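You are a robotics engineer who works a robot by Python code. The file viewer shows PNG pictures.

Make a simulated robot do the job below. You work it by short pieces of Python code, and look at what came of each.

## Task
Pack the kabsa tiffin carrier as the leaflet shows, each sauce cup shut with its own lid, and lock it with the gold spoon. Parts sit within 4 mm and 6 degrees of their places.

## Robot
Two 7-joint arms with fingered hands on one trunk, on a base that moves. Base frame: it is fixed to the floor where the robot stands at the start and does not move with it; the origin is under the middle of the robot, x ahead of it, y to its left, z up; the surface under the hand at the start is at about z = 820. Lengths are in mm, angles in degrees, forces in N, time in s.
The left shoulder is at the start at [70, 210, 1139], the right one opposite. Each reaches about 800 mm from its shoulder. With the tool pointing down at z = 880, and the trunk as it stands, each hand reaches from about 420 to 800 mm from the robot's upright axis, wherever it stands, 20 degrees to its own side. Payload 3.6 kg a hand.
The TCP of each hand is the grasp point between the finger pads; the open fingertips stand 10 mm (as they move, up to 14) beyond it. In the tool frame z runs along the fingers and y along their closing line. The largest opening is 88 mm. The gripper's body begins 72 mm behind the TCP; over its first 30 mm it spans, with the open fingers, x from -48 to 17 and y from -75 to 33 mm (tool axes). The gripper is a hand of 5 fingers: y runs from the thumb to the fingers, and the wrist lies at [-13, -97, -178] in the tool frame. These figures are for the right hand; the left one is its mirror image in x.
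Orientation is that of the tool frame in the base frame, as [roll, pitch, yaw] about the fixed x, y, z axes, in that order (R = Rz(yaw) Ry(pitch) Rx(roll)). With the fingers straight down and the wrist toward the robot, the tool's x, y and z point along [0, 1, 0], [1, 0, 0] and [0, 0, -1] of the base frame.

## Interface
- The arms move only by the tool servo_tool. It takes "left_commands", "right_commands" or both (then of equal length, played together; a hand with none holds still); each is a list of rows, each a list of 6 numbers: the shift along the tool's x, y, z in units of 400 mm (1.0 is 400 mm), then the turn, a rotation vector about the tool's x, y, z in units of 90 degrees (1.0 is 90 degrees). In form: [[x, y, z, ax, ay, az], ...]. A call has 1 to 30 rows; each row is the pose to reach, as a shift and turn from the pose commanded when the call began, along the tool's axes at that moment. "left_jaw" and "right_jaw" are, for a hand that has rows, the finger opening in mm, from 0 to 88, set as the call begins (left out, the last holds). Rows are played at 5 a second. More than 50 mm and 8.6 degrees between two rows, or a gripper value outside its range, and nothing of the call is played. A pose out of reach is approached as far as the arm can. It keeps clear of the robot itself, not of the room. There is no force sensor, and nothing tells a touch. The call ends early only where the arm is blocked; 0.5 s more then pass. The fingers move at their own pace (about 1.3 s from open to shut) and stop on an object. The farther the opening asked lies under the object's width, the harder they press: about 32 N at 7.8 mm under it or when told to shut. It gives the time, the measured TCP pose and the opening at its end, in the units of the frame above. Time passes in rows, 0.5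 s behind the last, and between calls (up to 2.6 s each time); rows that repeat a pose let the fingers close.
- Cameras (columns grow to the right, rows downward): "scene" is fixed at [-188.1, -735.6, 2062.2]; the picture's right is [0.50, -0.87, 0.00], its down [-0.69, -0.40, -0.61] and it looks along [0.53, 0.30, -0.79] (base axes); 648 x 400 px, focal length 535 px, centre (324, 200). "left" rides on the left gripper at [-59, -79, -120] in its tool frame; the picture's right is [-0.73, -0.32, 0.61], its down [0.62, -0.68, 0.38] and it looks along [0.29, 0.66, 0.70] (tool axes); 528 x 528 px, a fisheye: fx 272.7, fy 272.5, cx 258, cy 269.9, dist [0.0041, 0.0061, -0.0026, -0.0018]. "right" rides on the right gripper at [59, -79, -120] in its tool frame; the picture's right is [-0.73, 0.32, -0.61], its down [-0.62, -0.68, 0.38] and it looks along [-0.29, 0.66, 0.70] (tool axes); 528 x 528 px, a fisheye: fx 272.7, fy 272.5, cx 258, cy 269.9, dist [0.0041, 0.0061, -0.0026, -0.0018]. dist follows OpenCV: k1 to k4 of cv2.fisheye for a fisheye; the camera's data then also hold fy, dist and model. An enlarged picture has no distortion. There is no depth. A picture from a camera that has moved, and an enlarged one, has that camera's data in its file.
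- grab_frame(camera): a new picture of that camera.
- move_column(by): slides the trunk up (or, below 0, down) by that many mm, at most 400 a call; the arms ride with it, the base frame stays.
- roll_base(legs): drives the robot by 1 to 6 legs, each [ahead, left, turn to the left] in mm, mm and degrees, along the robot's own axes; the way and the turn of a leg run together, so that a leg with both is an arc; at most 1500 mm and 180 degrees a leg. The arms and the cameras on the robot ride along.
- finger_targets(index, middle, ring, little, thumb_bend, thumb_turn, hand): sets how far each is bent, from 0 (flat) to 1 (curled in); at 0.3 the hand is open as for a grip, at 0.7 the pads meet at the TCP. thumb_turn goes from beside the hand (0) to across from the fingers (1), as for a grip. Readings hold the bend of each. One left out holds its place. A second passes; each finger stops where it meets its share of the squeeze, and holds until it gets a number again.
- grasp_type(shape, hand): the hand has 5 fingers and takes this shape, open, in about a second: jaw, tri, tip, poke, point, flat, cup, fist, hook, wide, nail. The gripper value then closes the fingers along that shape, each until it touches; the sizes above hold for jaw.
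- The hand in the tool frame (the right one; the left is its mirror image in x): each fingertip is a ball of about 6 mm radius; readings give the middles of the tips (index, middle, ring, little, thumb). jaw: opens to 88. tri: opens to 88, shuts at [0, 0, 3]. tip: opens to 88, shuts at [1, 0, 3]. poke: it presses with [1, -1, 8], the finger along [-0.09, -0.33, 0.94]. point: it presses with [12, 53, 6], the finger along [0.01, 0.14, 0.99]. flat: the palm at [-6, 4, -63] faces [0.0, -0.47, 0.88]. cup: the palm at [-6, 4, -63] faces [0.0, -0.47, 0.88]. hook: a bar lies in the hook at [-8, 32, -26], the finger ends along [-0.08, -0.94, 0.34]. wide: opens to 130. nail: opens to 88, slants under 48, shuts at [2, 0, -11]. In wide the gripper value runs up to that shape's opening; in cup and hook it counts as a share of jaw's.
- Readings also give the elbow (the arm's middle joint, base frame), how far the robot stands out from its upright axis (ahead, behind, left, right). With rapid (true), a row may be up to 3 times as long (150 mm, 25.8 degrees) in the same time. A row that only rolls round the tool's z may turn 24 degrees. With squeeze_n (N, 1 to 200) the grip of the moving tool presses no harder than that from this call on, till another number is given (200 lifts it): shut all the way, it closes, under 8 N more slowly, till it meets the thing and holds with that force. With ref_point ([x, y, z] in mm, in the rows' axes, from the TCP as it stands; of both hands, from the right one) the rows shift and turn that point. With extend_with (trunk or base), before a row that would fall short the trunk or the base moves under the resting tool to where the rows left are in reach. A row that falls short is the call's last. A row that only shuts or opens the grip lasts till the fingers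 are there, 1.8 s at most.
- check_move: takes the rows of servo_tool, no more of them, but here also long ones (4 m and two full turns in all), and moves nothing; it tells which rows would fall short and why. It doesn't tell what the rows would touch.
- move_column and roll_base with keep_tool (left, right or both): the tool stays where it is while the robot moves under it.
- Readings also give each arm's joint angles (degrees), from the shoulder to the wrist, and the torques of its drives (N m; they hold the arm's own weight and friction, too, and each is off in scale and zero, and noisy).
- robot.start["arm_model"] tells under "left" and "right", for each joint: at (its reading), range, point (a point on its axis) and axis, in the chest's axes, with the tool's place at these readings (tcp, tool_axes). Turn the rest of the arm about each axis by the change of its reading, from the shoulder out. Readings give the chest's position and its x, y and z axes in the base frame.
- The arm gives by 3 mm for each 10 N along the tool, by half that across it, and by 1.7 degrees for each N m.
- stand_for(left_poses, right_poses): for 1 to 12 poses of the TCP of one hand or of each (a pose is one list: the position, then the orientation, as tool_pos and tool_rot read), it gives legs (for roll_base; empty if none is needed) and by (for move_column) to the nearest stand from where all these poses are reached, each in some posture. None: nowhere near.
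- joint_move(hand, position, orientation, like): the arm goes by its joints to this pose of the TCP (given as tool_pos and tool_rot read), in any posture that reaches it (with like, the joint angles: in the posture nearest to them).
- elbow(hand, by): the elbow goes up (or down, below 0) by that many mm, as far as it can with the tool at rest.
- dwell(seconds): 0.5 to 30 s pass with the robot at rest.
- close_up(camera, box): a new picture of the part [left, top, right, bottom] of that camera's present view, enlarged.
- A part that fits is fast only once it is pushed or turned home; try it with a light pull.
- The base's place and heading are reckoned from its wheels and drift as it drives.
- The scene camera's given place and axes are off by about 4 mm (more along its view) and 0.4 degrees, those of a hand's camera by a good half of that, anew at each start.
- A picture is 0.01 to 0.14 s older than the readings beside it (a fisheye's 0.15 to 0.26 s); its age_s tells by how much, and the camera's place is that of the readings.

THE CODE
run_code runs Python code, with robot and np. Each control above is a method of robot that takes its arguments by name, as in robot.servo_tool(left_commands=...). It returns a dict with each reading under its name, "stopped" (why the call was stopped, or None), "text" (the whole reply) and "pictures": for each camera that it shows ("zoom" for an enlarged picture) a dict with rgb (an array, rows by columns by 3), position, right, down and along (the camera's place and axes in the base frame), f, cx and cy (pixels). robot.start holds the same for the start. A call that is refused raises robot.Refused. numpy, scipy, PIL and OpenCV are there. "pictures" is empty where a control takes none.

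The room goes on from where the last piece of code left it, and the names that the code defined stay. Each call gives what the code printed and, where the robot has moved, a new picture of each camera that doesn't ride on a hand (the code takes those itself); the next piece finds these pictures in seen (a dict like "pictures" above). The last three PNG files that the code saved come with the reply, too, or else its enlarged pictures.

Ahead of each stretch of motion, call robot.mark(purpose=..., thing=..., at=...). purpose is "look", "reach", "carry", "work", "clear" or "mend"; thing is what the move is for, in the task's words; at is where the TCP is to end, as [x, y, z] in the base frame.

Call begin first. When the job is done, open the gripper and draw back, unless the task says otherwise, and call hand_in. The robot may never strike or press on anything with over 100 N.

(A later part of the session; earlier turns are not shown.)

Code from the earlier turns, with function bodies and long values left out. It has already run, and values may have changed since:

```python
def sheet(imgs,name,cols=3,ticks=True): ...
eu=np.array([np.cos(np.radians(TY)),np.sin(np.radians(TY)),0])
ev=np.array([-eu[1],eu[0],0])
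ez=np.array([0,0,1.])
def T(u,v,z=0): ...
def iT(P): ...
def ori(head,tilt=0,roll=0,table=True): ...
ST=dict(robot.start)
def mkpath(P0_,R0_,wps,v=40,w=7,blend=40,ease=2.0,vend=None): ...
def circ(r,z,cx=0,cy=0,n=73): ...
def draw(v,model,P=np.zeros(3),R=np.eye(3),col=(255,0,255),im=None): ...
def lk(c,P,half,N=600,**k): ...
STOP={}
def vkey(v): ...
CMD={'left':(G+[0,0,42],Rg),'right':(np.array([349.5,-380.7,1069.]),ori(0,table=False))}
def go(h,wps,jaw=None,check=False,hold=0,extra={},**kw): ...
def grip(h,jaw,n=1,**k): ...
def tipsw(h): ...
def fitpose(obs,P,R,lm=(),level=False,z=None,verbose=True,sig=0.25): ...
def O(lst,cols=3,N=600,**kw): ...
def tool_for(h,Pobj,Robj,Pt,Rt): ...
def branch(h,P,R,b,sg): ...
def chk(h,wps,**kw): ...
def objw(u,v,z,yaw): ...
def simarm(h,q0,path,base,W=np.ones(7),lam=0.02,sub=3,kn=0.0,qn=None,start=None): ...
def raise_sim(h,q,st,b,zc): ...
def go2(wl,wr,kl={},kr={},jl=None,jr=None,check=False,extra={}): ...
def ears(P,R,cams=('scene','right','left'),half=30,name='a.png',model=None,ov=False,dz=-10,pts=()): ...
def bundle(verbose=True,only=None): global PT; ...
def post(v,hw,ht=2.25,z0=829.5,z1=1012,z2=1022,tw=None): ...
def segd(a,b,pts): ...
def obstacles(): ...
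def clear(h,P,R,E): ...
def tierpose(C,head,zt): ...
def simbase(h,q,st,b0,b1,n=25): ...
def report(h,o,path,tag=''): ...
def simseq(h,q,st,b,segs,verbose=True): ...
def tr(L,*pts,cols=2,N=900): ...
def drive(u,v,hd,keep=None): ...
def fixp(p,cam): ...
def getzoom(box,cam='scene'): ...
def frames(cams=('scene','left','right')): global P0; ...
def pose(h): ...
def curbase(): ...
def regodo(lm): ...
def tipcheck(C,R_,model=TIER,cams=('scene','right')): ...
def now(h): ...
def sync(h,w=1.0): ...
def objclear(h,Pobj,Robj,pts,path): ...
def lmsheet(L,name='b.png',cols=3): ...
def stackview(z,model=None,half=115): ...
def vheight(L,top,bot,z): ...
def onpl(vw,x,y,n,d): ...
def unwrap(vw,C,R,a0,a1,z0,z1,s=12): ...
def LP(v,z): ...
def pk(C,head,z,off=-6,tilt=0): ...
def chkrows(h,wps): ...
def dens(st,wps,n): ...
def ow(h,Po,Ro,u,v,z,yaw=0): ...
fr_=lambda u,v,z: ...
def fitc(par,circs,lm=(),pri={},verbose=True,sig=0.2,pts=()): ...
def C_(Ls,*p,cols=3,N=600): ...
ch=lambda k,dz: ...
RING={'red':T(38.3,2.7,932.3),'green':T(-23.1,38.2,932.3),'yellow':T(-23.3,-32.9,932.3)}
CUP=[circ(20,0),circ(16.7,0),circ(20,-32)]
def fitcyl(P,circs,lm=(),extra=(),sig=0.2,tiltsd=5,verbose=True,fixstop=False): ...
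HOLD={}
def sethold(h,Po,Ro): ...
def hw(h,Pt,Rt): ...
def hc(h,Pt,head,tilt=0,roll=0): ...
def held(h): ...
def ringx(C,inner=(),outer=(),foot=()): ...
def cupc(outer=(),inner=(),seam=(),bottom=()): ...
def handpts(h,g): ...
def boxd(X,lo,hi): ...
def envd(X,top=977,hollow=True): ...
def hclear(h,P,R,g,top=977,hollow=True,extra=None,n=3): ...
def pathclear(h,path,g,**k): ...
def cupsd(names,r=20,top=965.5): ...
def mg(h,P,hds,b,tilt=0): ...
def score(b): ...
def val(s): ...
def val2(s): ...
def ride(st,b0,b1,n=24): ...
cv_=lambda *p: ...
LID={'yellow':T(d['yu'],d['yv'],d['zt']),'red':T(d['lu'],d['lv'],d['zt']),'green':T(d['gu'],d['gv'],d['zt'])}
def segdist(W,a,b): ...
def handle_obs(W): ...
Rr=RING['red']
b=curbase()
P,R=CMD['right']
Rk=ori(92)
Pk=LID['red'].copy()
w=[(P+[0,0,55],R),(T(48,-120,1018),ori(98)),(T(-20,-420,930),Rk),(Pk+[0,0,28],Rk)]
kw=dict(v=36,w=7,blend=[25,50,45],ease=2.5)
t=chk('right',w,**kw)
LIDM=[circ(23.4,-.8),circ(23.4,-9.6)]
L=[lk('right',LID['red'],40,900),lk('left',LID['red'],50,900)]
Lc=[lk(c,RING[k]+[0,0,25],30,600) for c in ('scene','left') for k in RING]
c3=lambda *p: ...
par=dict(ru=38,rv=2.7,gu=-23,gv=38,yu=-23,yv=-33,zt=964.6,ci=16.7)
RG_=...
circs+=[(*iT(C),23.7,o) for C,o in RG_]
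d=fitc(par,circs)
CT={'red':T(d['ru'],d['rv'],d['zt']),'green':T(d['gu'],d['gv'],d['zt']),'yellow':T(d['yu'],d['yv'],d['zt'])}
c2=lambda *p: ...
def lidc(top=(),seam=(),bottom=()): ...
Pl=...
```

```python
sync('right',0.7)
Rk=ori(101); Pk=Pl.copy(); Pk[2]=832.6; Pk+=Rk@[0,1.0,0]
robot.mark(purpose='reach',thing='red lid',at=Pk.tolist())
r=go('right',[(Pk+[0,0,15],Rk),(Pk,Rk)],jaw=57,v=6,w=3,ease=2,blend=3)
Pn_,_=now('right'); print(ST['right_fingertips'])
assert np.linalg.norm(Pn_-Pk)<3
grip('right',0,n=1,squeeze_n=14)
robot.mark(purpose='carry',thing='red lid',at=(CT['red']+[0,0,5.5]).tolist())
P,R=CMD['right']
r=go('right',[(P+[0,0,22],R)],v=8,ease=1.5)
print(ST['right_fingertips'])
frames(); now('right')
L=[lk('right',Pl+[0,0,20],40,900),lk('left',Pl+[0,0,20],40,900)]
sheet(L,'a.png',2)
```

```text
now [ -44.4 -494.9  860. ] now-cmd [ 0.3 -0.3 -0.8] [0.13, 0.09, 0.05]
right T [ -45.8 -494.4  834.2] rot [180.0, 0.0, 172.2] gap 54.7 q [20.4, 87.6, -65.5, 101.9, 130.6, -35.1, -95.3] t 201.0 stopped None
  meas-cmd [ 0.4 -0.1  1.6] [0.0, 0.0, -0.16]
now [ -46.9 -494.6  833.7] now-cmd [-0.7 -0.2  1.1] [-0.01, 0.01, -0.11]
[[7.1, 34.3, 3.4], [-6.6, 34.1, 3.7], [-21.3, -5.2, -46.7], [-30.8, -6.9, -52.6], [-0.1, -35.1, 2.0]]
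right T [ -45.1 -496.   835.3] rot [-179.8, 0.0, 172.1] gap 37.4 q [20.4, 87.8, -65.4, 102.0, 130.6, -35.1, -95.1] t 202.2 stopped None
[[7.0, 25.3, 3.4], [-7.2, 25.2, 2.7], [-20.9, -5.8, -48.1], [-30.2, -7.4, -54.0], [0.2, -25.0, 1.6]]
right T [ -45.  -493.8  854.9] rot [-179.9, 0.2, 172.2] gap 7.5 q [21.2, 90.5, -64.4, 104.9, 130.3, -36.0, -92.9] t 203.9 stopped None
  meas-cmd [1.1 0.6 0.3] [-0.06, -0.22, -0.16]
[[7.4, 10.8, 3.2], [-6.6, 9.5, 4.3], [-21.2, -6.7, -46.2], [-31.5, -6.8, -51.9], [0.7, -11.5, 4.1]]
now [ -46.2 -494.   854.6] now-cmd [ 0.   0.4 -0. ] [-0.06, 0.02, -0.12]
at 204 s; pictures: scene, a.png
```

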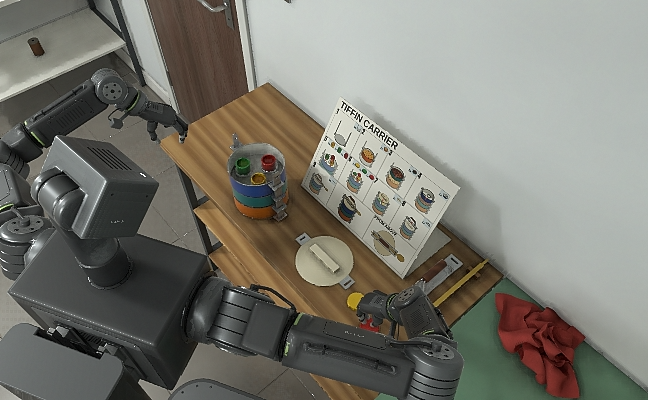

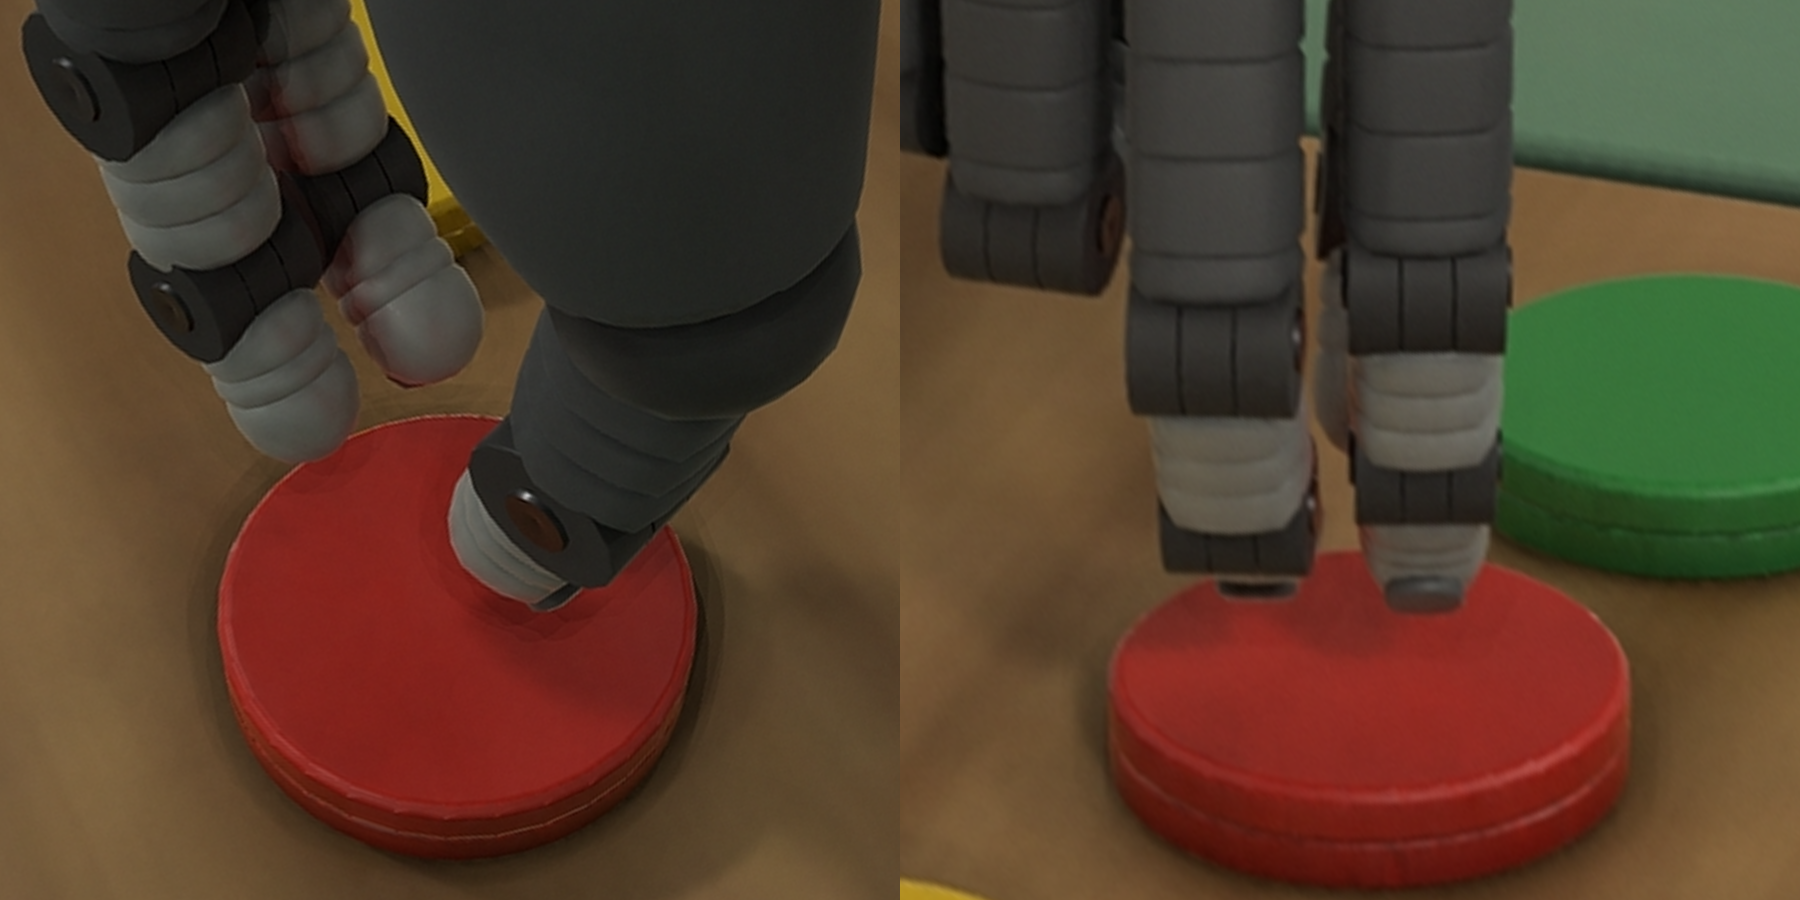

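```python
c2=lambda *p:C_(L,*p,cols=2,N=900)
Pl,Rl=fitcyl(Pl,lidc(c2((458,413),(300,464),(219,615),(697,615),(670,522)),c2((458,839),(300,790),(610,793)),c2((458,859),(310,815),(600,816))),fixstop=True,tiltsd=0.01)
sync('right',0.6)
Rk=ori(101,1.3); Pk=Pl.copy(); Pk[2]=830.3; Pk+=ori(101)@[0,1.0,0]
robot.mark(purpose='mend',thing='red lid',at=Pk.tolist())
P,R=CMD['right']
r=go('right',[(Pk+[0,0,18],Rk)],jaw=58,v=2,w=3,ease=1,hold=1)
print(ST['right_fingertips'])
r=go('right',[(Pk,Rk)],v=5,w=3,ease=2)
Pn_,_=now('right'); print(ST['right_fingertips'],iT(tipsw('right'))[[0,1,4]])
frames()
L=[lk('right',Pl,40,900),lk('left',Pl,40,900)]
sheet(L,'a.png',2)
```

```text
top [ -46.3 -497.4  831.8] tilt about u,v [-0. -0.] sd [0.2, 0.18, 0.44, 0.01, 0.01] 
 res [0.0, -0.1, -0.1, 0.0, 0.1, 0.0, 0.2, 0.1, -0.1, 0.0, -0.2] [('right', [0.0, -0.0, 0.0, 0.0, -0.0, 0.0])]
now [ -46.2 -494.   854.6] now-cmd [ 0.   0.4 -0. ] [-0.06, 0.02, -0.12]
right T [ -46.3 -497.5  848.1] rot [178.9, -0.2, 172.2] gap 59.6 q [20.6, 90.0, -65.0, 103.2, 134.1, -36.3, -97.2] t 205.5 stopped None
  meas-cmd [ 0.1 -1.  -0.2] [-0.23, 0.16, -0.16]
[[6.3, 34.9, 2.8], [-7.3, 34.8, 3.7], [-21.2, -6.7, -46.2], [-31.5, -6.8, -51.9], [-0.9, -35.6, 3.3]]
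right T [ -46.2 -495.6  829.9] rot [178.9, -0.2, 172.2] gap 60.1 q [19.7, 87.2, -65.5, 100.5, 133.8, -35.7, -98.6] t 206.9 stopped None
  meas-cmd [ 0.2  0.9 -0.4] [-0.23, 0.16, -0.16]
now [ -46.6 -495.9  830.8] now-cmd [-0.2  0.6  0.5] [-0.27, 0.29, -0.17]
[[6.3, 34.9, 2.8], [-7.3, 34.8, 3.7], [-21.2, -6.7, -46.2], [-31.5, -6.8, -51.9], [-0.9, -35.6, 3.3]] [[ -59.  -462.4  827.8]
 [ -45.6 -459.9  826.8]
 [ -38.7 -530.3  825.9]]
at 207 s; pictures: scene, a.png
```

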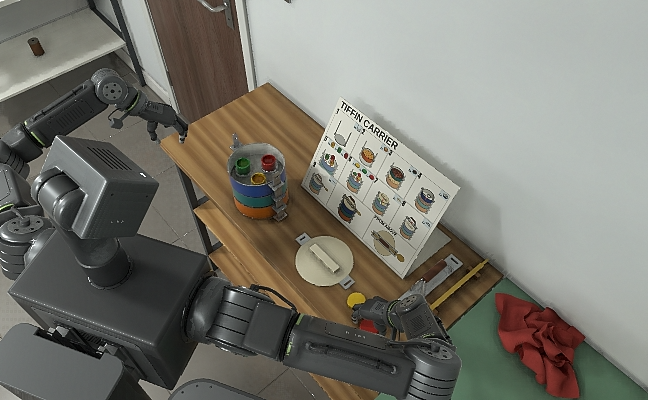

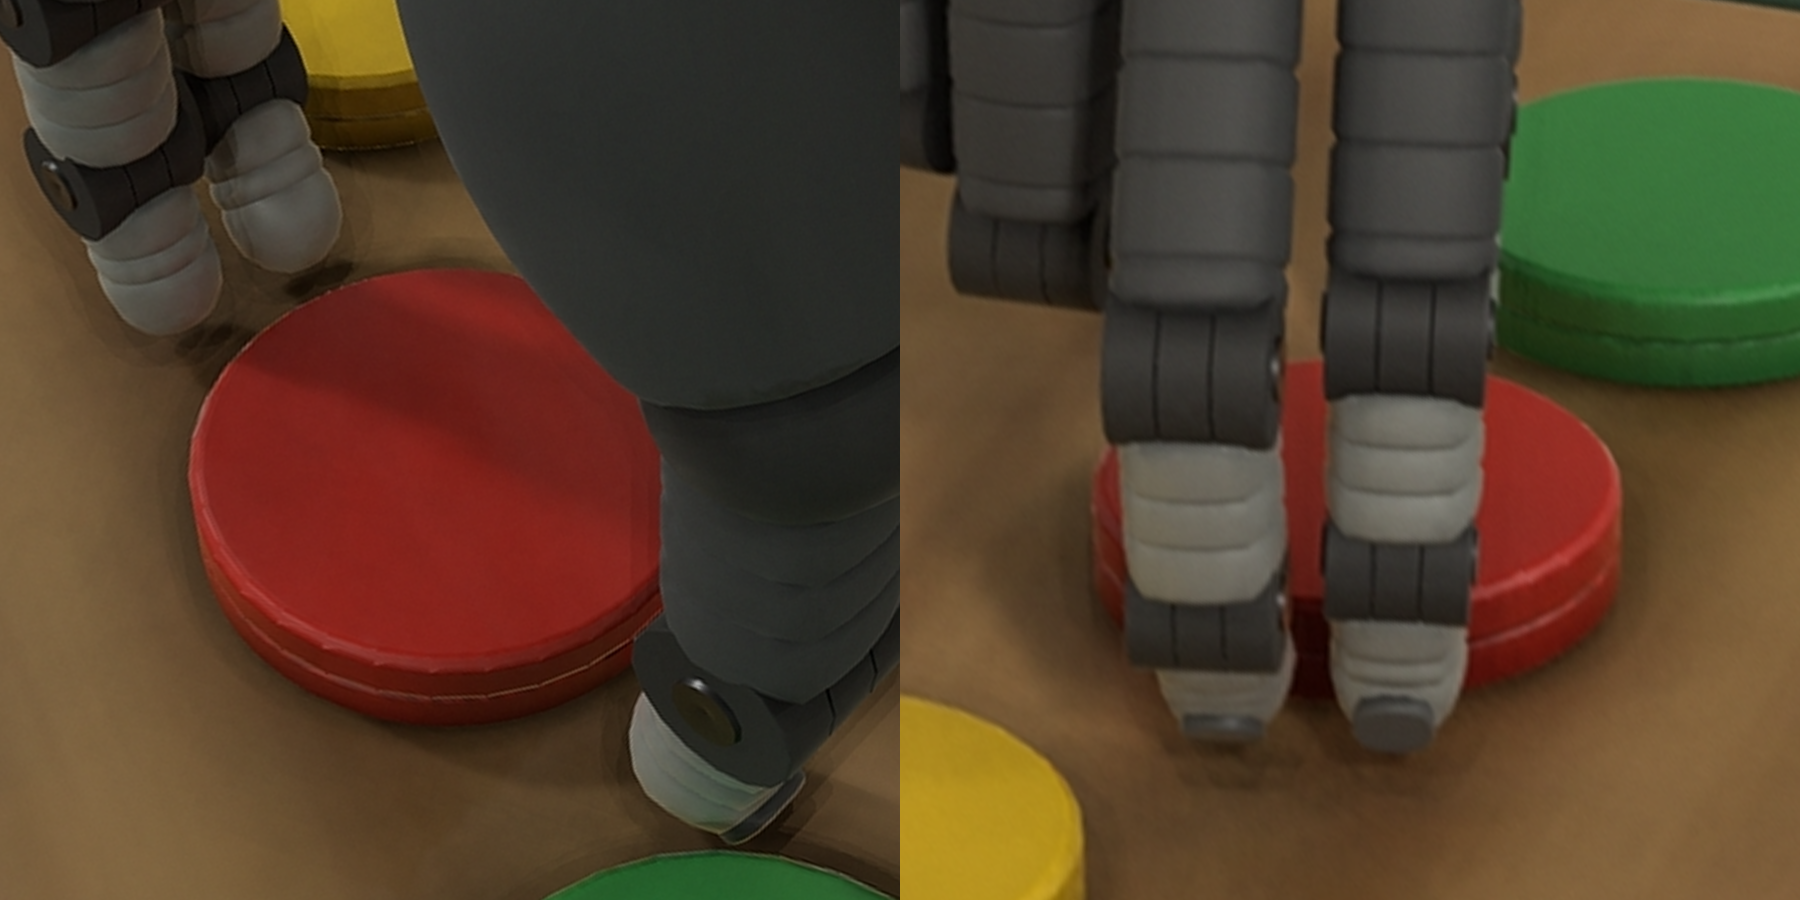

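```python
P,R=CMD['right']
r=go('right',[(P+[0,0,-2.0],R)],v=2,ease=0.5)
now('right')
grip('right',0,n=1,squeeze_n=14)
robot.mark(purpose='carry',thing='red lid',at=(CT['red']+[0,0,3]).tolist())
P,R=CMD['right']
r=go('right',[(P+[0,0,24],R)],v=8,ease=1.5)
print(ST['right_fingertips'])
frames(); now('right')
L=[lk('right',Pl+[0,0,20],40,900),lk('left',Pl+[0,0,20],40,900)]
sheet(L,'a.png',2)
```

```text
right T [ -46.7 -495.5  829.4] rot [178.9, 0.1, 172.2] gap 55.8 q [19.5, 87.2, -65.5, 100.6, 134.2, -35.2, -99.4] t 207.7 stopped None
  meas-cmd [-0.2  1.   1.1] [-0.18, -0.14, -0.16]
now [ -47.  -495.9  830.2] now-cmd [-0.5  0.6  1.9] [-0.02, -0.16, -0.11]
right T [ -46.4 -495.2  829.9] rot [179.0, 0.1, 172.2] gap 43.0 q [19.6, 87.2, -65.5, 100.7, 133.9, -35.2, -98.9] t 208.5 stopped None
[[6.7, 23.8, 3.8], [-7.3, 26.1, 3.0], [-21.2, -6.7, -46.2], [-31.5, -6.8, -51.9], [-0.3, -31.1, 1.5]]
right T [ -45.8 -498.1  853. ] rot [178.7, 0.1, 172.2] gap 38.3 q [20.1, 90.6, -64.5, 103.7, 134.9, -36.1, -98.0] t 210.0 stopped None
  meas-cmd [ 0.7 -1.7  0.7] [0.02, -0.1, -0.16]
[[8.4, 22.6, 2.0], [-6.4, 24.5, 3.4], [-20.9, -5.5, -54.0], [-31.0, -4.8, -58.1], [-0.7, -29.4, 2.4]]
now [ -47.2 -497.5  851.1] now-cmd [-0.7 -1.  -1.2] [0.07, -0.0, -0.14]
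at 210 s; pictures: scene, a.png
```

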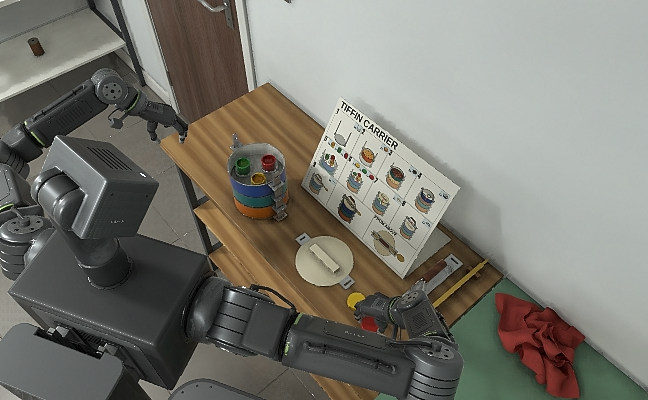

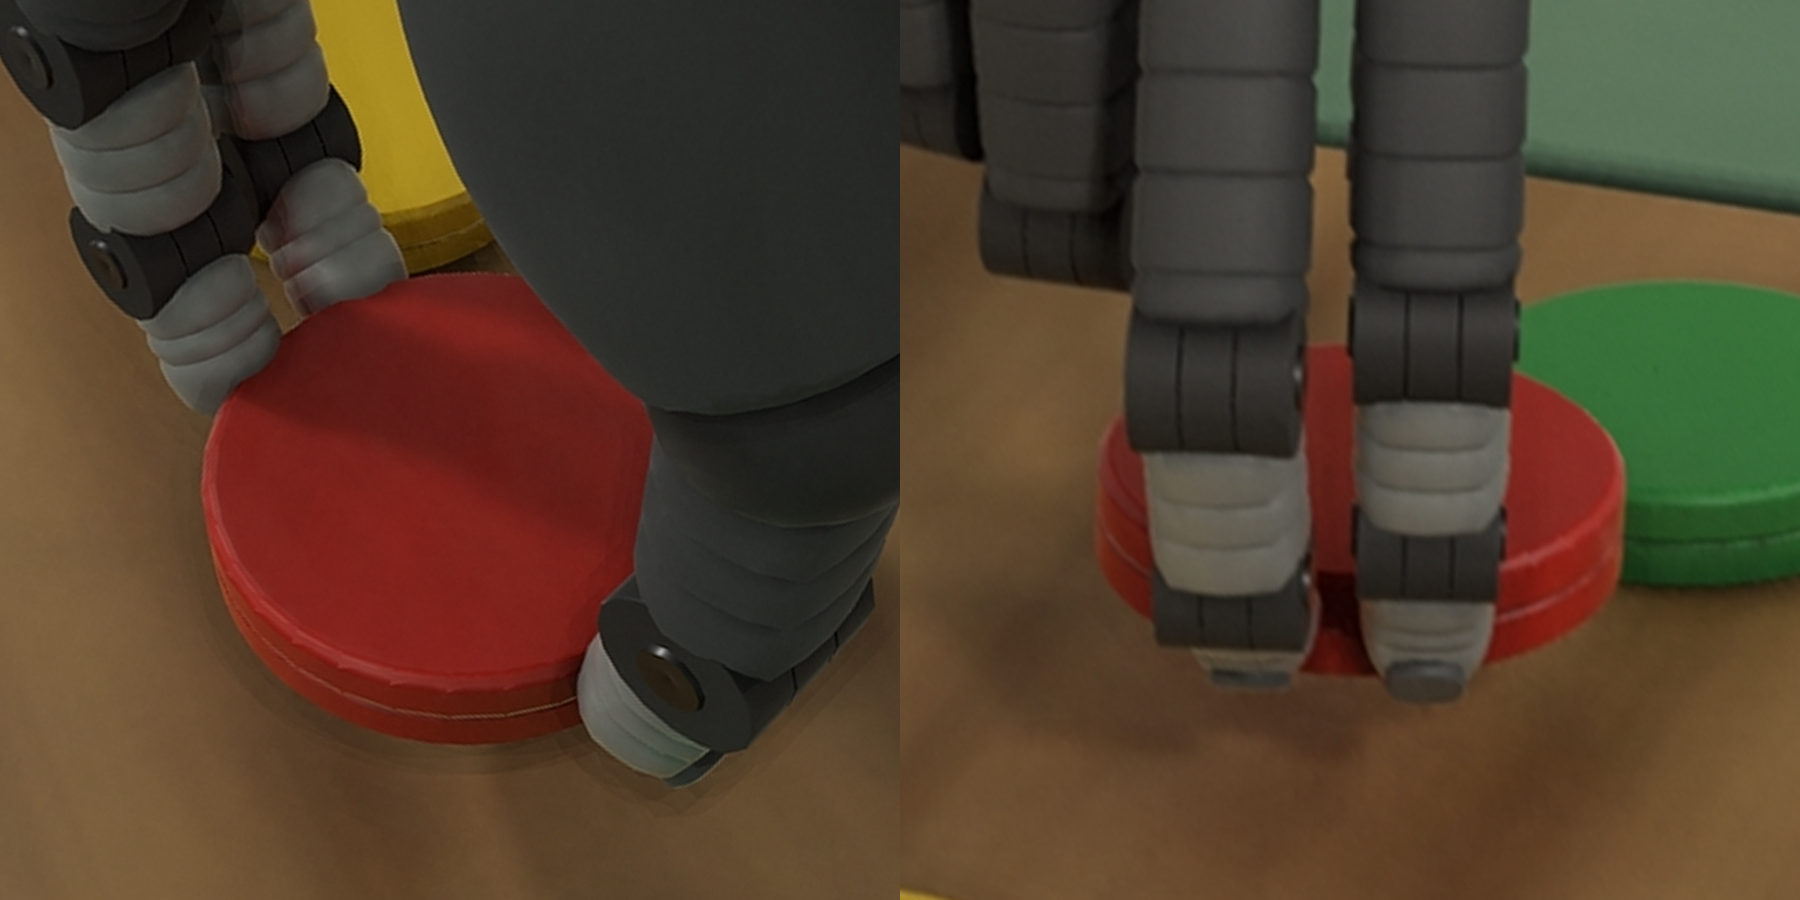

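```python
c2=lambda *p:C_(L,*p,cols=2,N=900)
Pq_,Rq_=fitcyl(Pl+[0,0,22],lidc(c2((465,273),(320,310),(225,400),(202,480),(1335,344),(1550,383),(1624,470),(1097,470)),c2((465,717),(300,667),(570,701),(230,582),(1530,607),(1600,565),(1120,547)),c2((465,745),(320,709),(570,729),(1340,675),(1520,650),(1590,615),(1125,597))),tiltsd=3)
k=vkey(L[0]); Pq_=Pq_-STOP[k][:3]
sync('right',0.7); sethold('right',Pq_,Rq_)
HD=101; Ct=CT['red']
w=[hc('right',T(-30,-440,930),99),hc('right',T(48,-190,1012),98),hc('right',T(52,-70,1014),100),hc('right',Ct+[0,0,45],HD),hc('right',Ct+[0,0,13.6],HD)]
kw=dict(v=32,w=6,blend=[45,50,30,16],ease=3)
path=mkpath(*CMD['right'],w,**dict(kw,v=6,w=1.5)); print(pathclear('right',path,40,extra=cupsd(['green','yellow'])))
p,r_=HOLD['right']; cs=np.array([iT(P_+R_@p) for P_,R_ in path]); print('lid',{k:round(float((d-np.hypot(23.4,5)).min()),1) for k,d in envd(cs-[0,0,5]).items()})
t=chk('right',w,**kw); print(t); assert 'every row' in t
r=go('right',w,**kw,hold=1)
print(ST['right_fingertips'])
frames(); now('right')
L=[lk(c,Ct+[0,0,-2],40,900) for c in ('right','left','scene')]+[lk('left',Ct+[0,0,20],90,900)]
sheet(L,'a.png',2)
```

```text
top [ -46.  -499.3  852.7] tilt about u,v [ 0.2 -1.6] sd [0.93, 1.07, 1.06, 0.38, 0.49] 
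 res [-0.0, 0.0, 0.1, 0.2, -0.1, 0.1, 0.0, 0.4, 0.0, -0.1, 0.0, -0.4, 0.3, 0.2, -0.1, -0.0, 0.2, 0.0, 0.1, -0.2, -0.0, -0.2] [('left', [-0.33, -0.63, 0.01, 0.06, -0.03, -0.09]), ('right', [-0.33, -0.34, 0.53, 0.01, -0.01, -0.0])]
now [ -47.2 -497.5  851.1] now-cmd [-0.7 -1.  -1.2] [0.07, -0.0, -0.14]
in tool [-0.4 -1.6 -0.1] axis [ 0.  0. -1.]
[('tier', (13.2, 'thumb', 102)), ('wpost', (20.0, 'idx', 73)), ('green', (25.2, 'idx', 102)), ('ears', (37.6, 'idx', 102))]
lid {'tier': 7.0, 'ears': 26.3, 'npost': 71.1, 'wpost': 18.2, 'leaf': 120.3, 'wall': 259.9}
every row is in reach
right T [ 36.    5.3 977.9] rot [178.9, -1.5, 172.6] gap 38.2 q [69.7, 7.9, -62.5, 47.5, 84.8, -64.2, -42.8] t 215.6 stopped None
  meas-cmd [-1.1  1.8 -0.6] [-0.31, -0.12, 0.23]
[[8.4, 22.6, 2.0], [-6.4, 24.5, 3.4], [-20.9, -5.5, -54.0], [-31.0, -4.8, -58.1], [-0.7, -29.4, 2.4]]
now [ 35.7   6.4 978.5] now-cmd [-1.4  2.9  0.1] [-0.25, -0.13, 0.09]
at 216 s; pictures: scene, a.png
```

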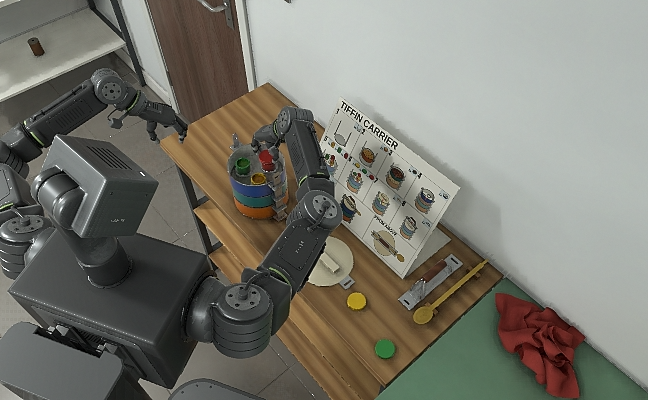

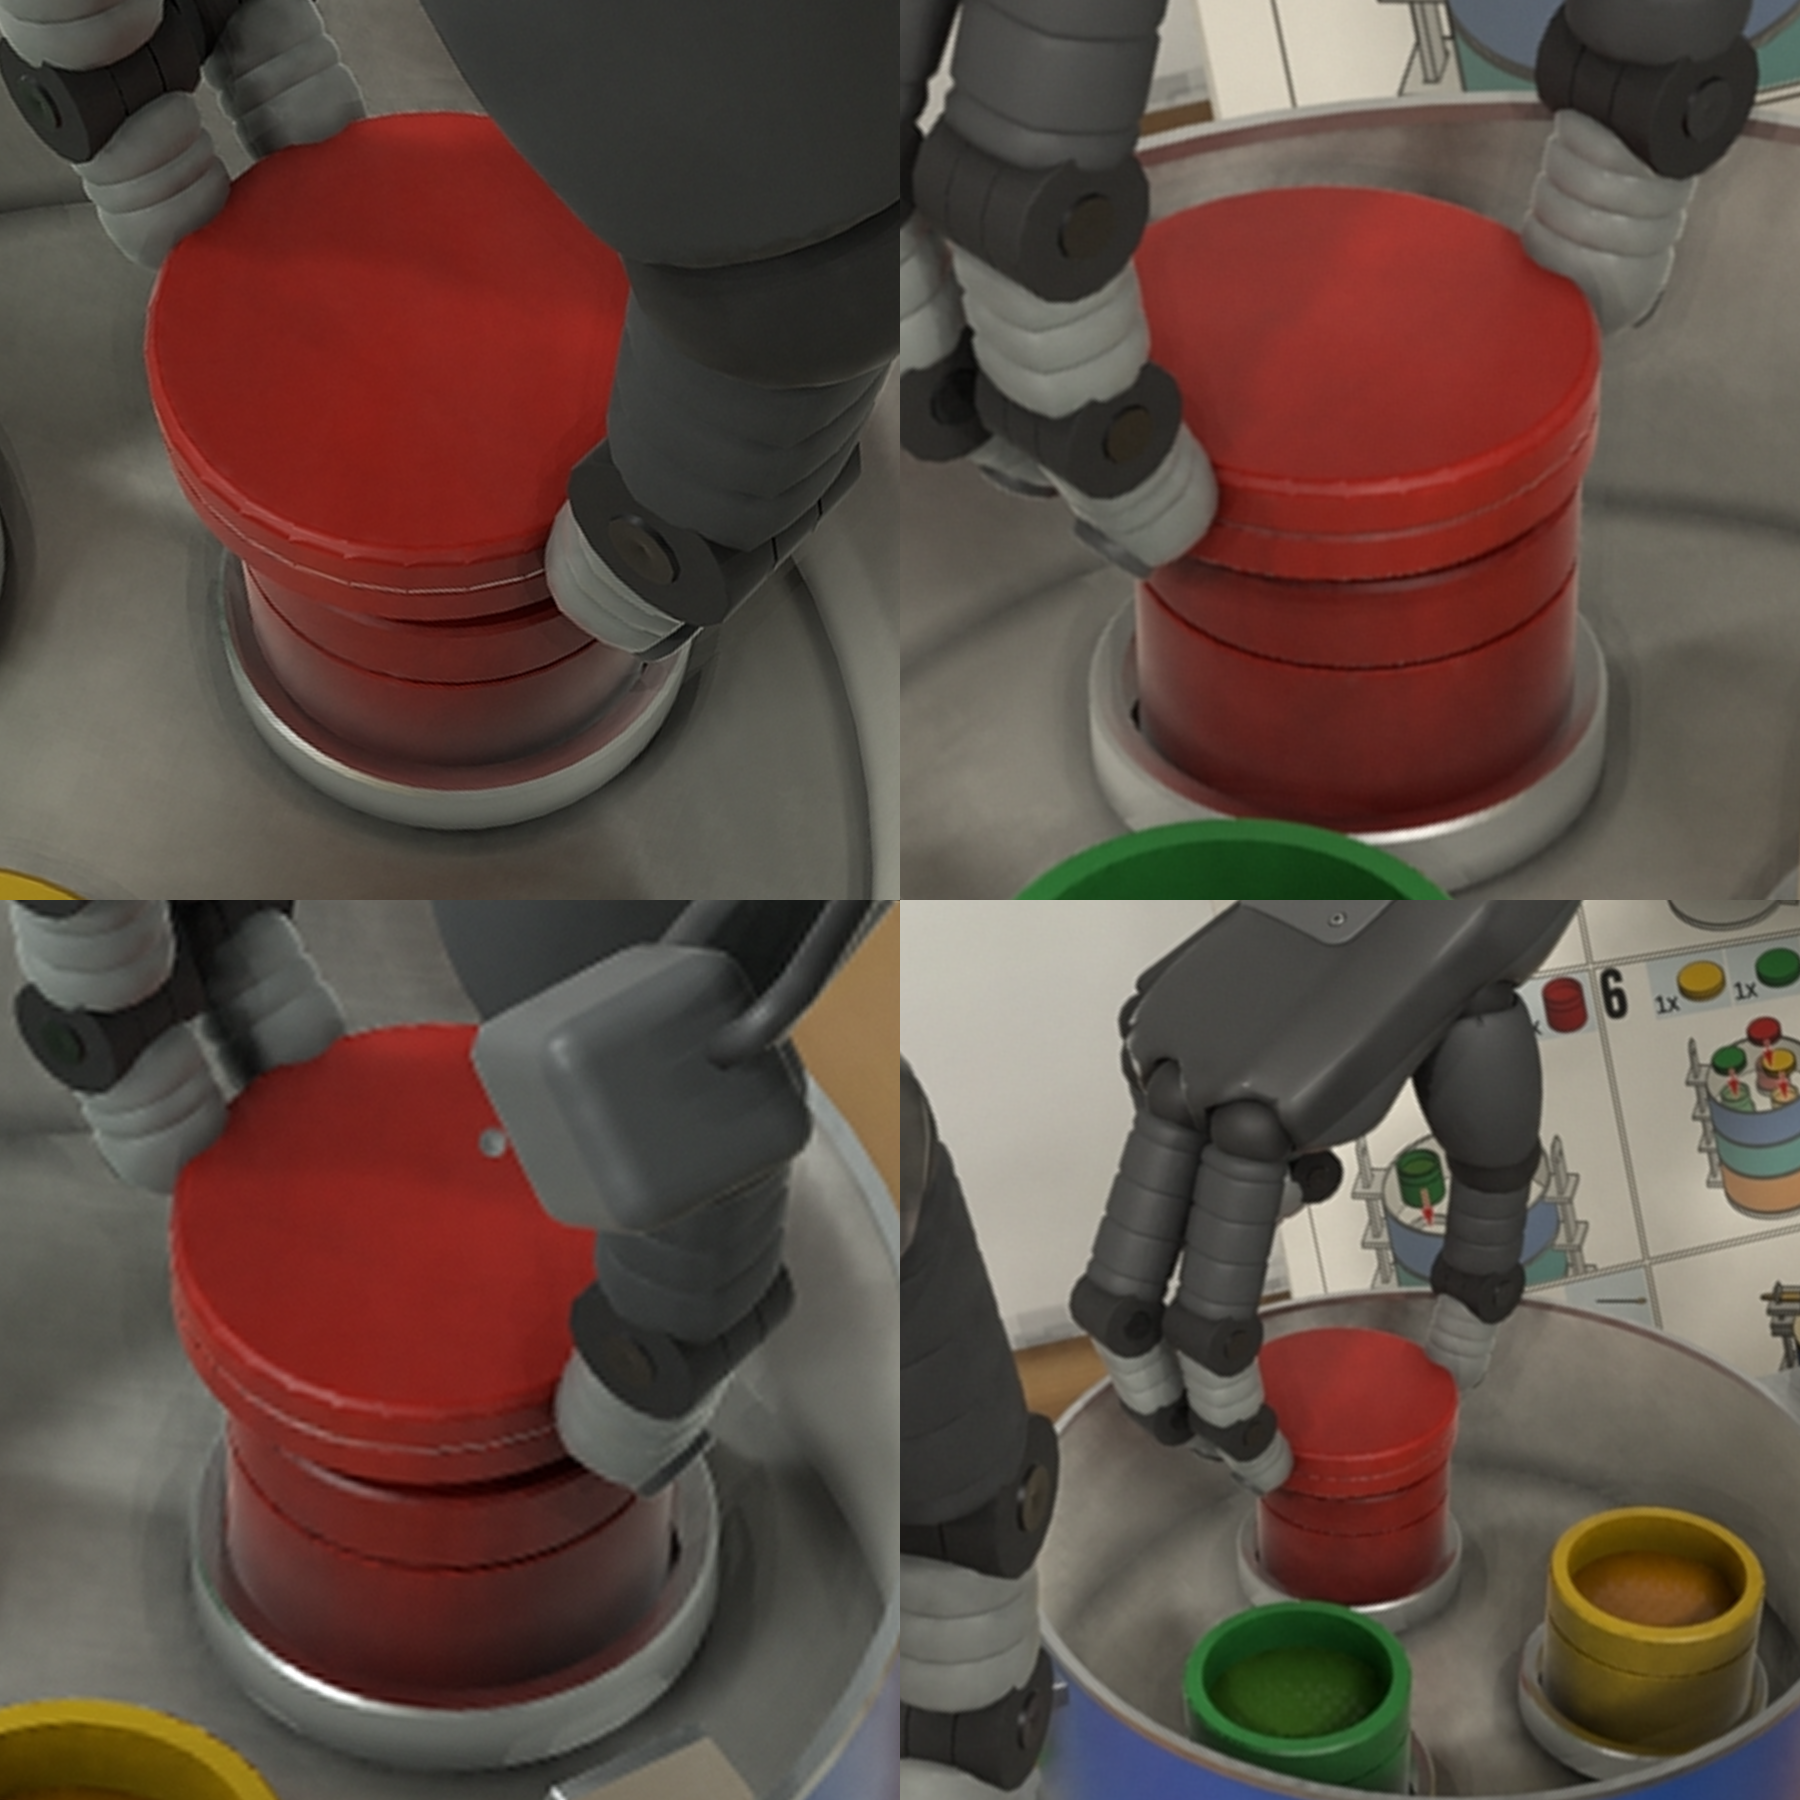

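```python
c2=lambda *p:C_(L,*p,cols=2,N=900)
def cupx(C,seam=(),inner=()): return [(C-[0,0,8.8],20,seam),(C,16.7,inner)]
Pq_,Rq_=fitcyl(held('right')[0],lidc(c2((430,112),(230,181),(146,335),(1325,186),(1450,204),(1600,350),(1200,203),(430,1024),(240,1095),(170,1240)),
 c2((430,592),(280,558),(530,576),(185,473),(1325,538),(1450,520),(1560,461),(1225,525),(420,1451),(290,1420),(540,1432)),c2((430,622),(300,597),(540,603),(1325,582),(1450,563),(1560,503),(1200,562),(420,1483),(300,1457),(540,1465))),
 extra=cupx(Ct,c2((450,684),(340,662),(560,658),(265,605),(1355,668),(1230,645),(1480,640),(1560,585),(1150,590),(450,1568),(330,1541),(570,1543),(245,1480)))+ringx(Rr,(),c2((224,620),(1090,700),(1608,690),(191,1545),(719,1545)),c2((455,829),(455,1770))),tiltsd=3)
print('mouth',iT(Pq_-9.6*Rq_[:,2]),'cup',iT(Ct)); sethold('right',Pq_,Rq_)
sheet([draw(v,CUP,Ct,col=(0,255,255),im=draw(v,LIDM,Pq_,Rq_)) for v in L],'a.png',2)
```

```text
top [ 37.5   4.6 978.9] tilt about u,v [-0.3 -1.6] sd [0.13, 0.11, 0.15, 0.32, 0.3] 
 res [0.1, 0.3, 0.2, -0.0, -0.1, 0.1, 0.1, 0.0, -0.4, -0.1, -0.0, -0.0, -0.1, -0.0, 0.1, -0.1, -0.0, 0.0, 0.1, -0.1, 0.1, 0.0, 0.2, -0.0, 0.1, -0.1, 0.0, 0.1, -0.1, -0.2, -0.0, 0.0, 0.2, -0.1, 0.4, 0.1, 0.1, -0.3, -0.1, 0.1, -0.1, -0.2, -0.1, 0.5, -0.9, -0.0, 0.3, -0.2, 0.6, 0.1, -0.0] [('left', [-0.79, -0.69, 0.34, 0.03, -0.1, 0.02]), ('right', [-0.33, 0.68, 1.23, 0.08, -0.05, 0.11])]
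mouth [ 37.7   4.5 969.3] cup [ 37.8   2.1 964.9]
in tool [-0.5  1.  -0.4] axis [ 0.1  0.  -1. ]
at 216 s; pictures: a.png
```

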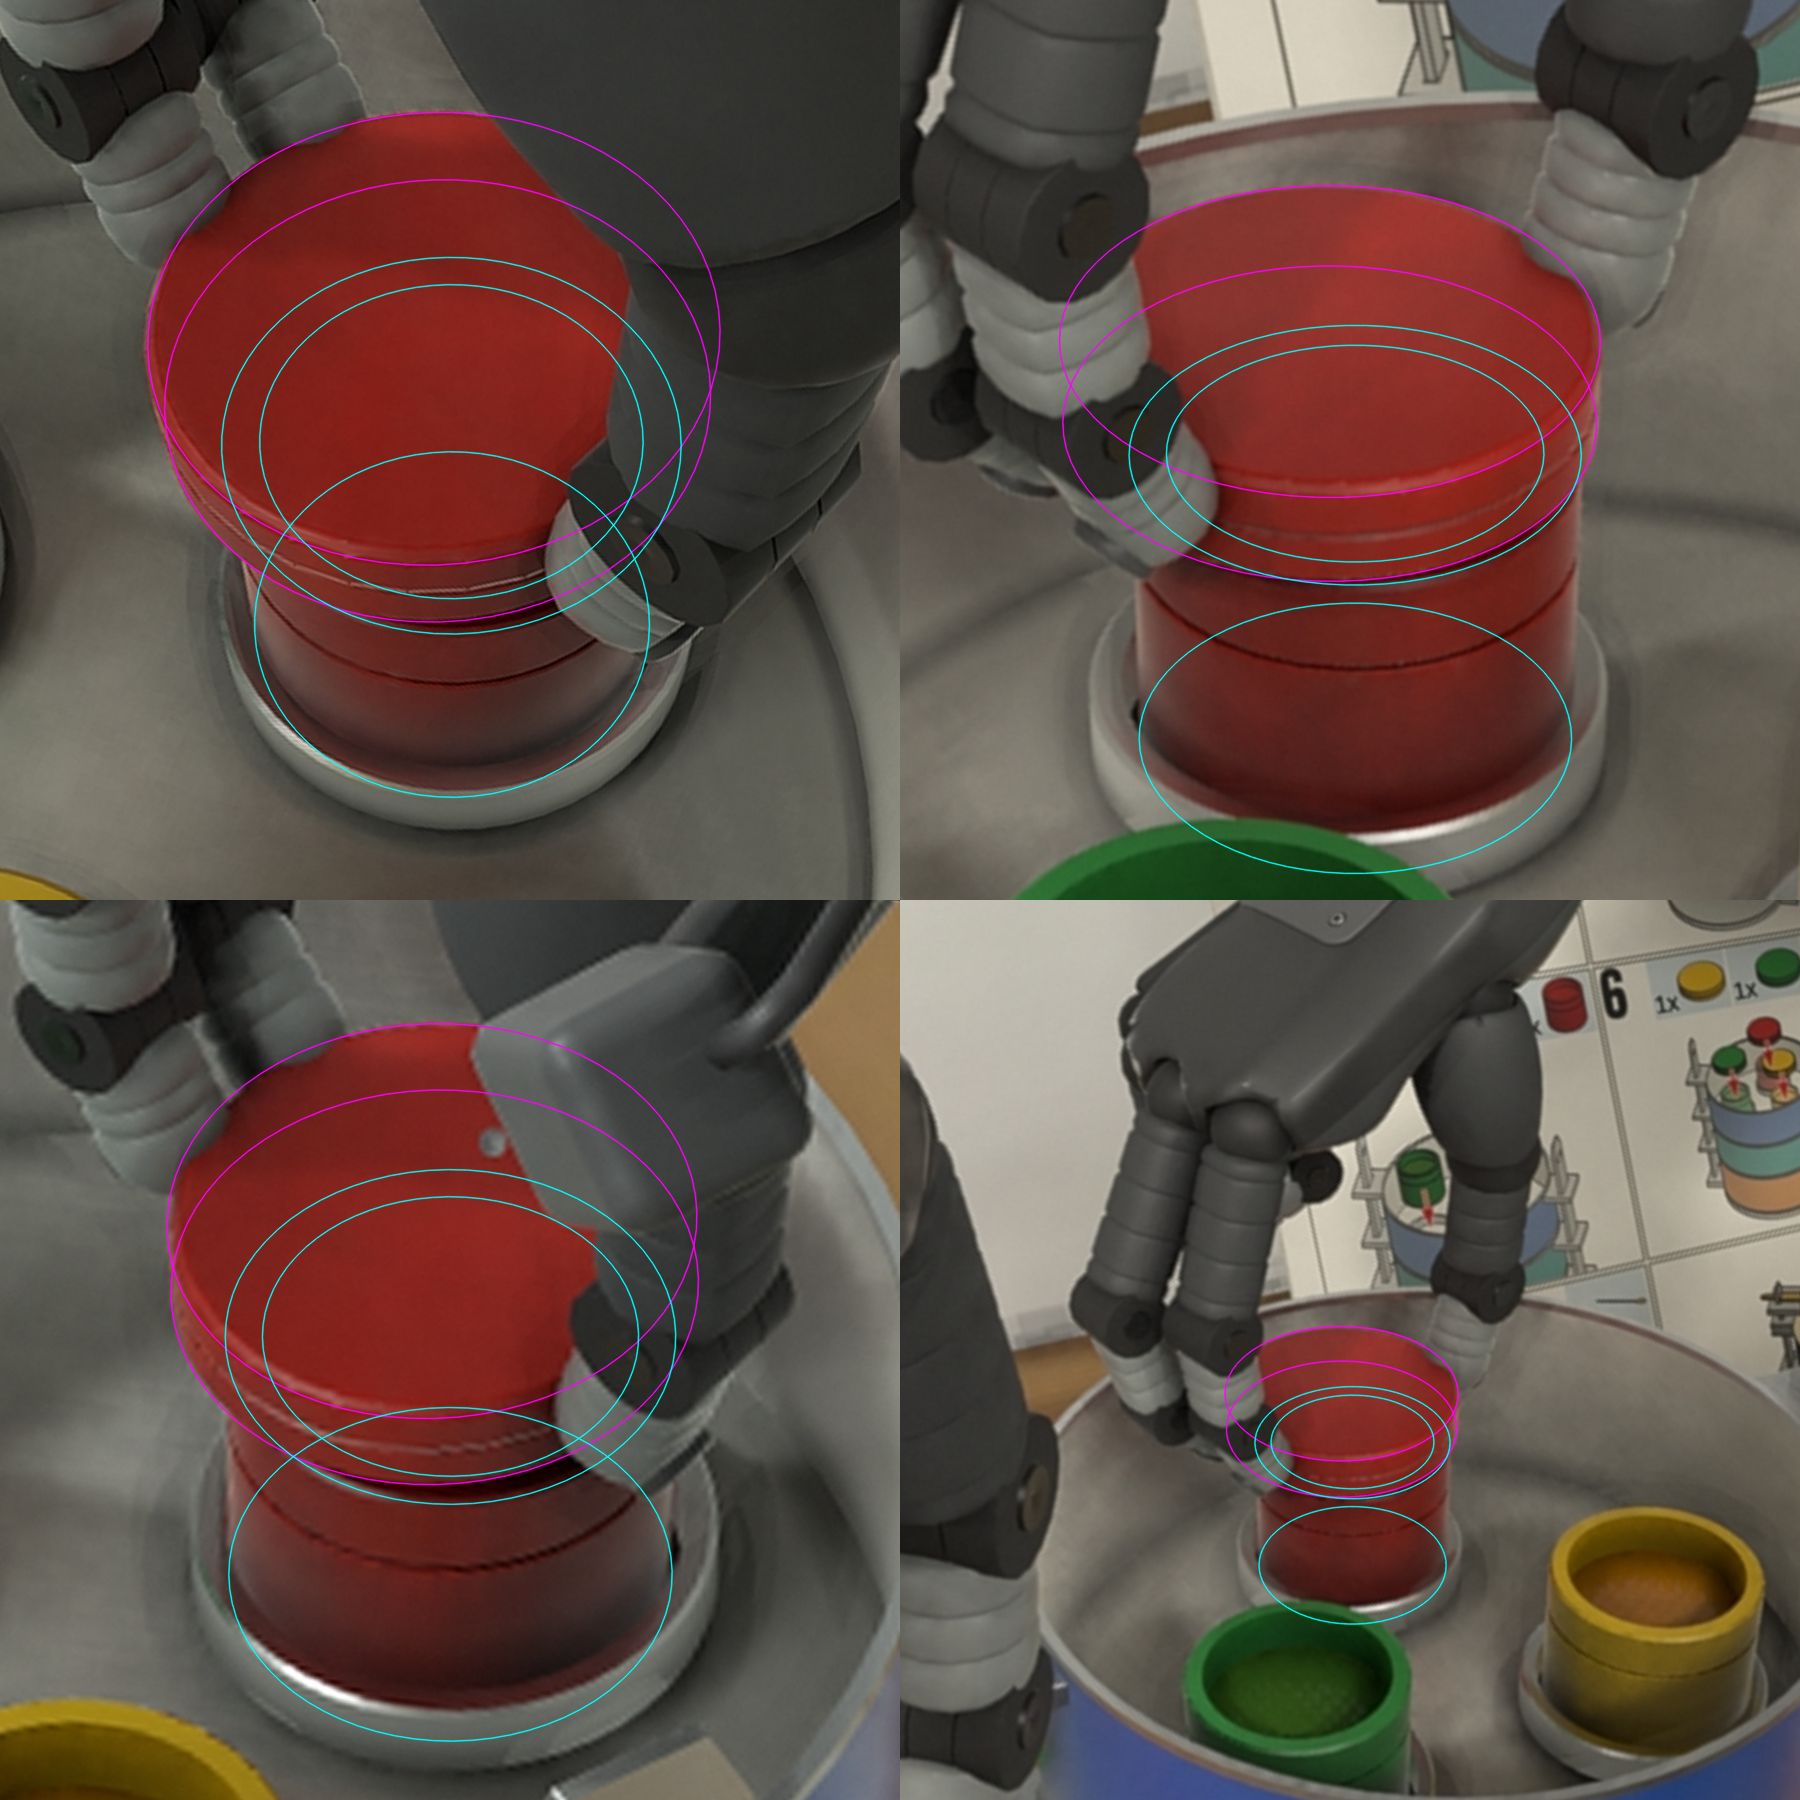

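```python
w=[hc('right',Ct+[0,0,12.5],HD),hc('right',Ct+[0,0,7.3],HD)]
r=go('right',w,v=2,w=0.8,ease=1,blend=0.4)
print(ST['right_fingertips'])
frames(); now('right')
L=[lk(c,Ct+[0,0,-2],40,900) for c in ('right','left','scene')]
sheet([draw(v,LIDM,Ct+[0,0,7.3]) for v in L[:2]],'a.png',2)
```

```text
right T [ 36.1   2.4 972.8] rot [177.9, -2.9, 172.5] gap 37.3 q [69.0, 7.8, -61.5, 46.0, 86.0, -64.5, -44.5] t 216.9 stopped None
  meas-cmd [-1.4  1.4  1. ] [0.07, -0.14, 0.09]
[[6.8, 23.1, 4.1], [-7.9, 24.0, 3.4], [-20.2, -3.7, -54.5], [-31.0, -3.8, -59.0], [0.6, -28.5, 3.6]]
now [ 35.2   1.5 972.3] now-cmd [-2.3  0.5  0.5] [0.12, -0.13, 0.14]
at 217 s; pictures: scene, a.png
```

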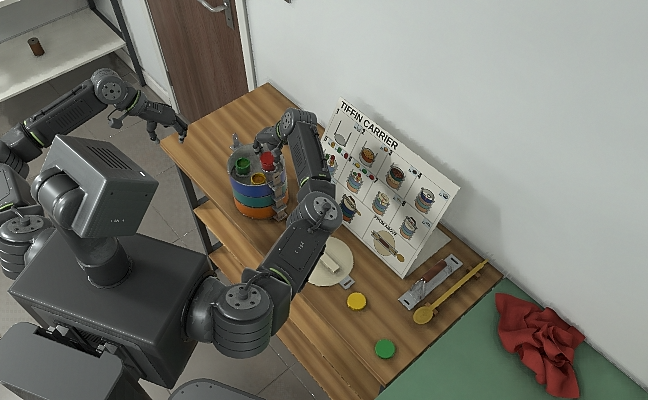

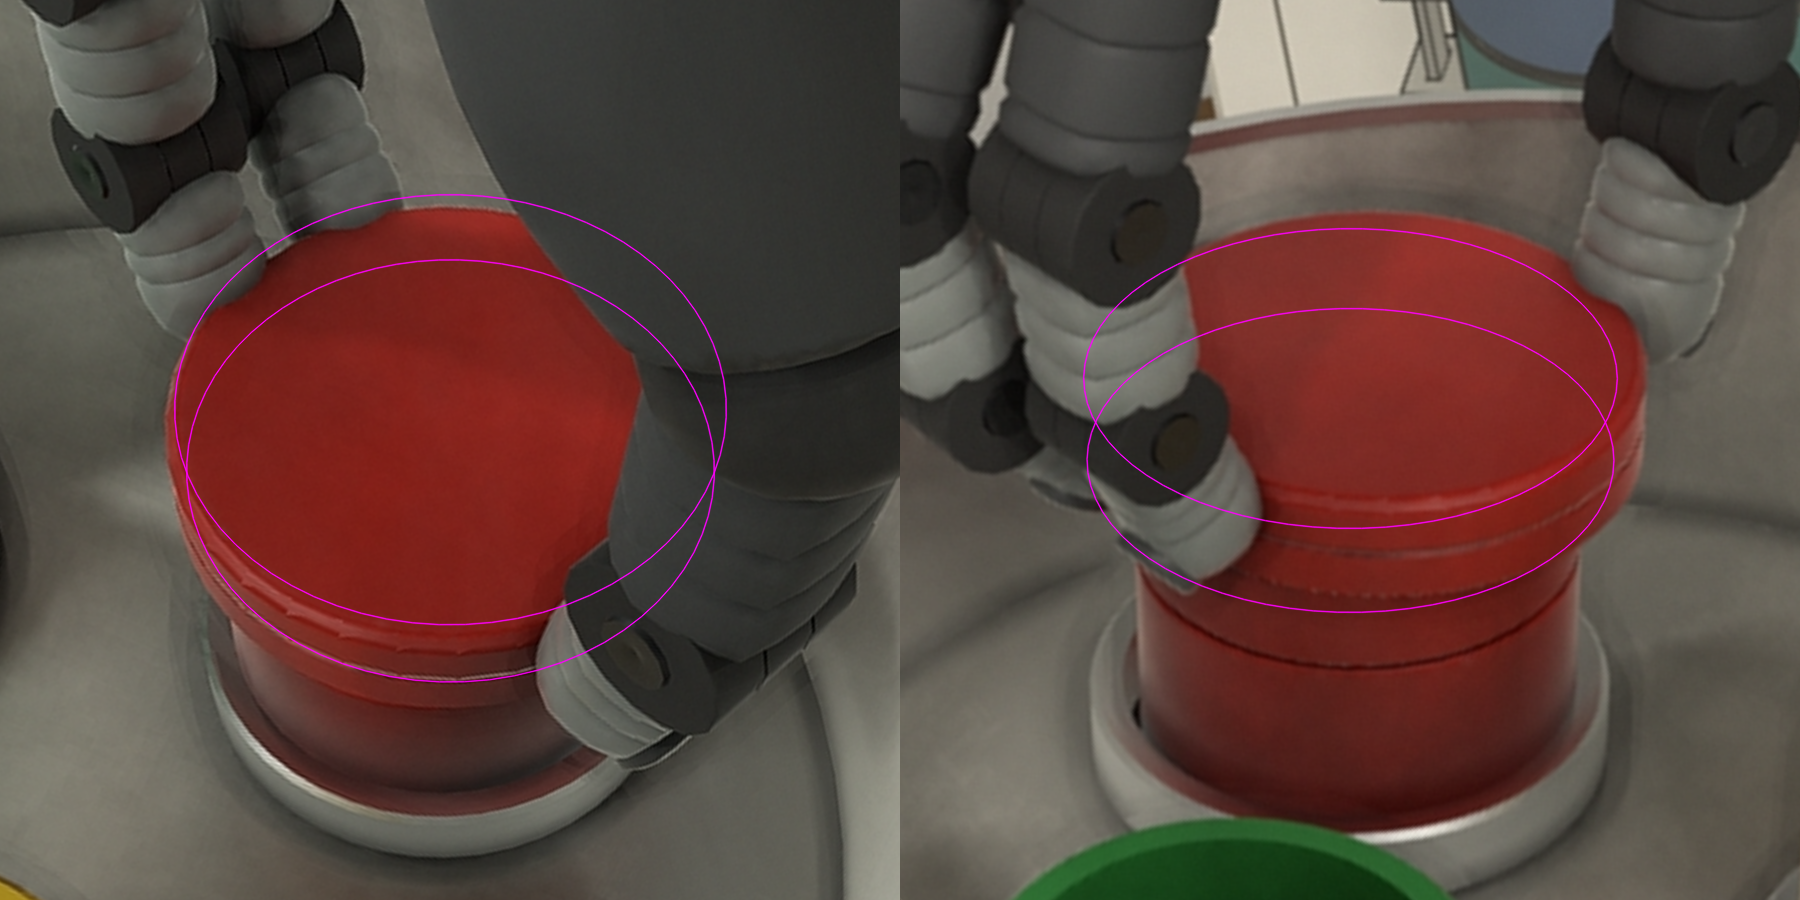

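```python
c2=lambda *p:C_(L,*p,cols=2,N=900)
sheet(L,'a.png',2)
```

```text
at 217 s; pictures: a.png
```

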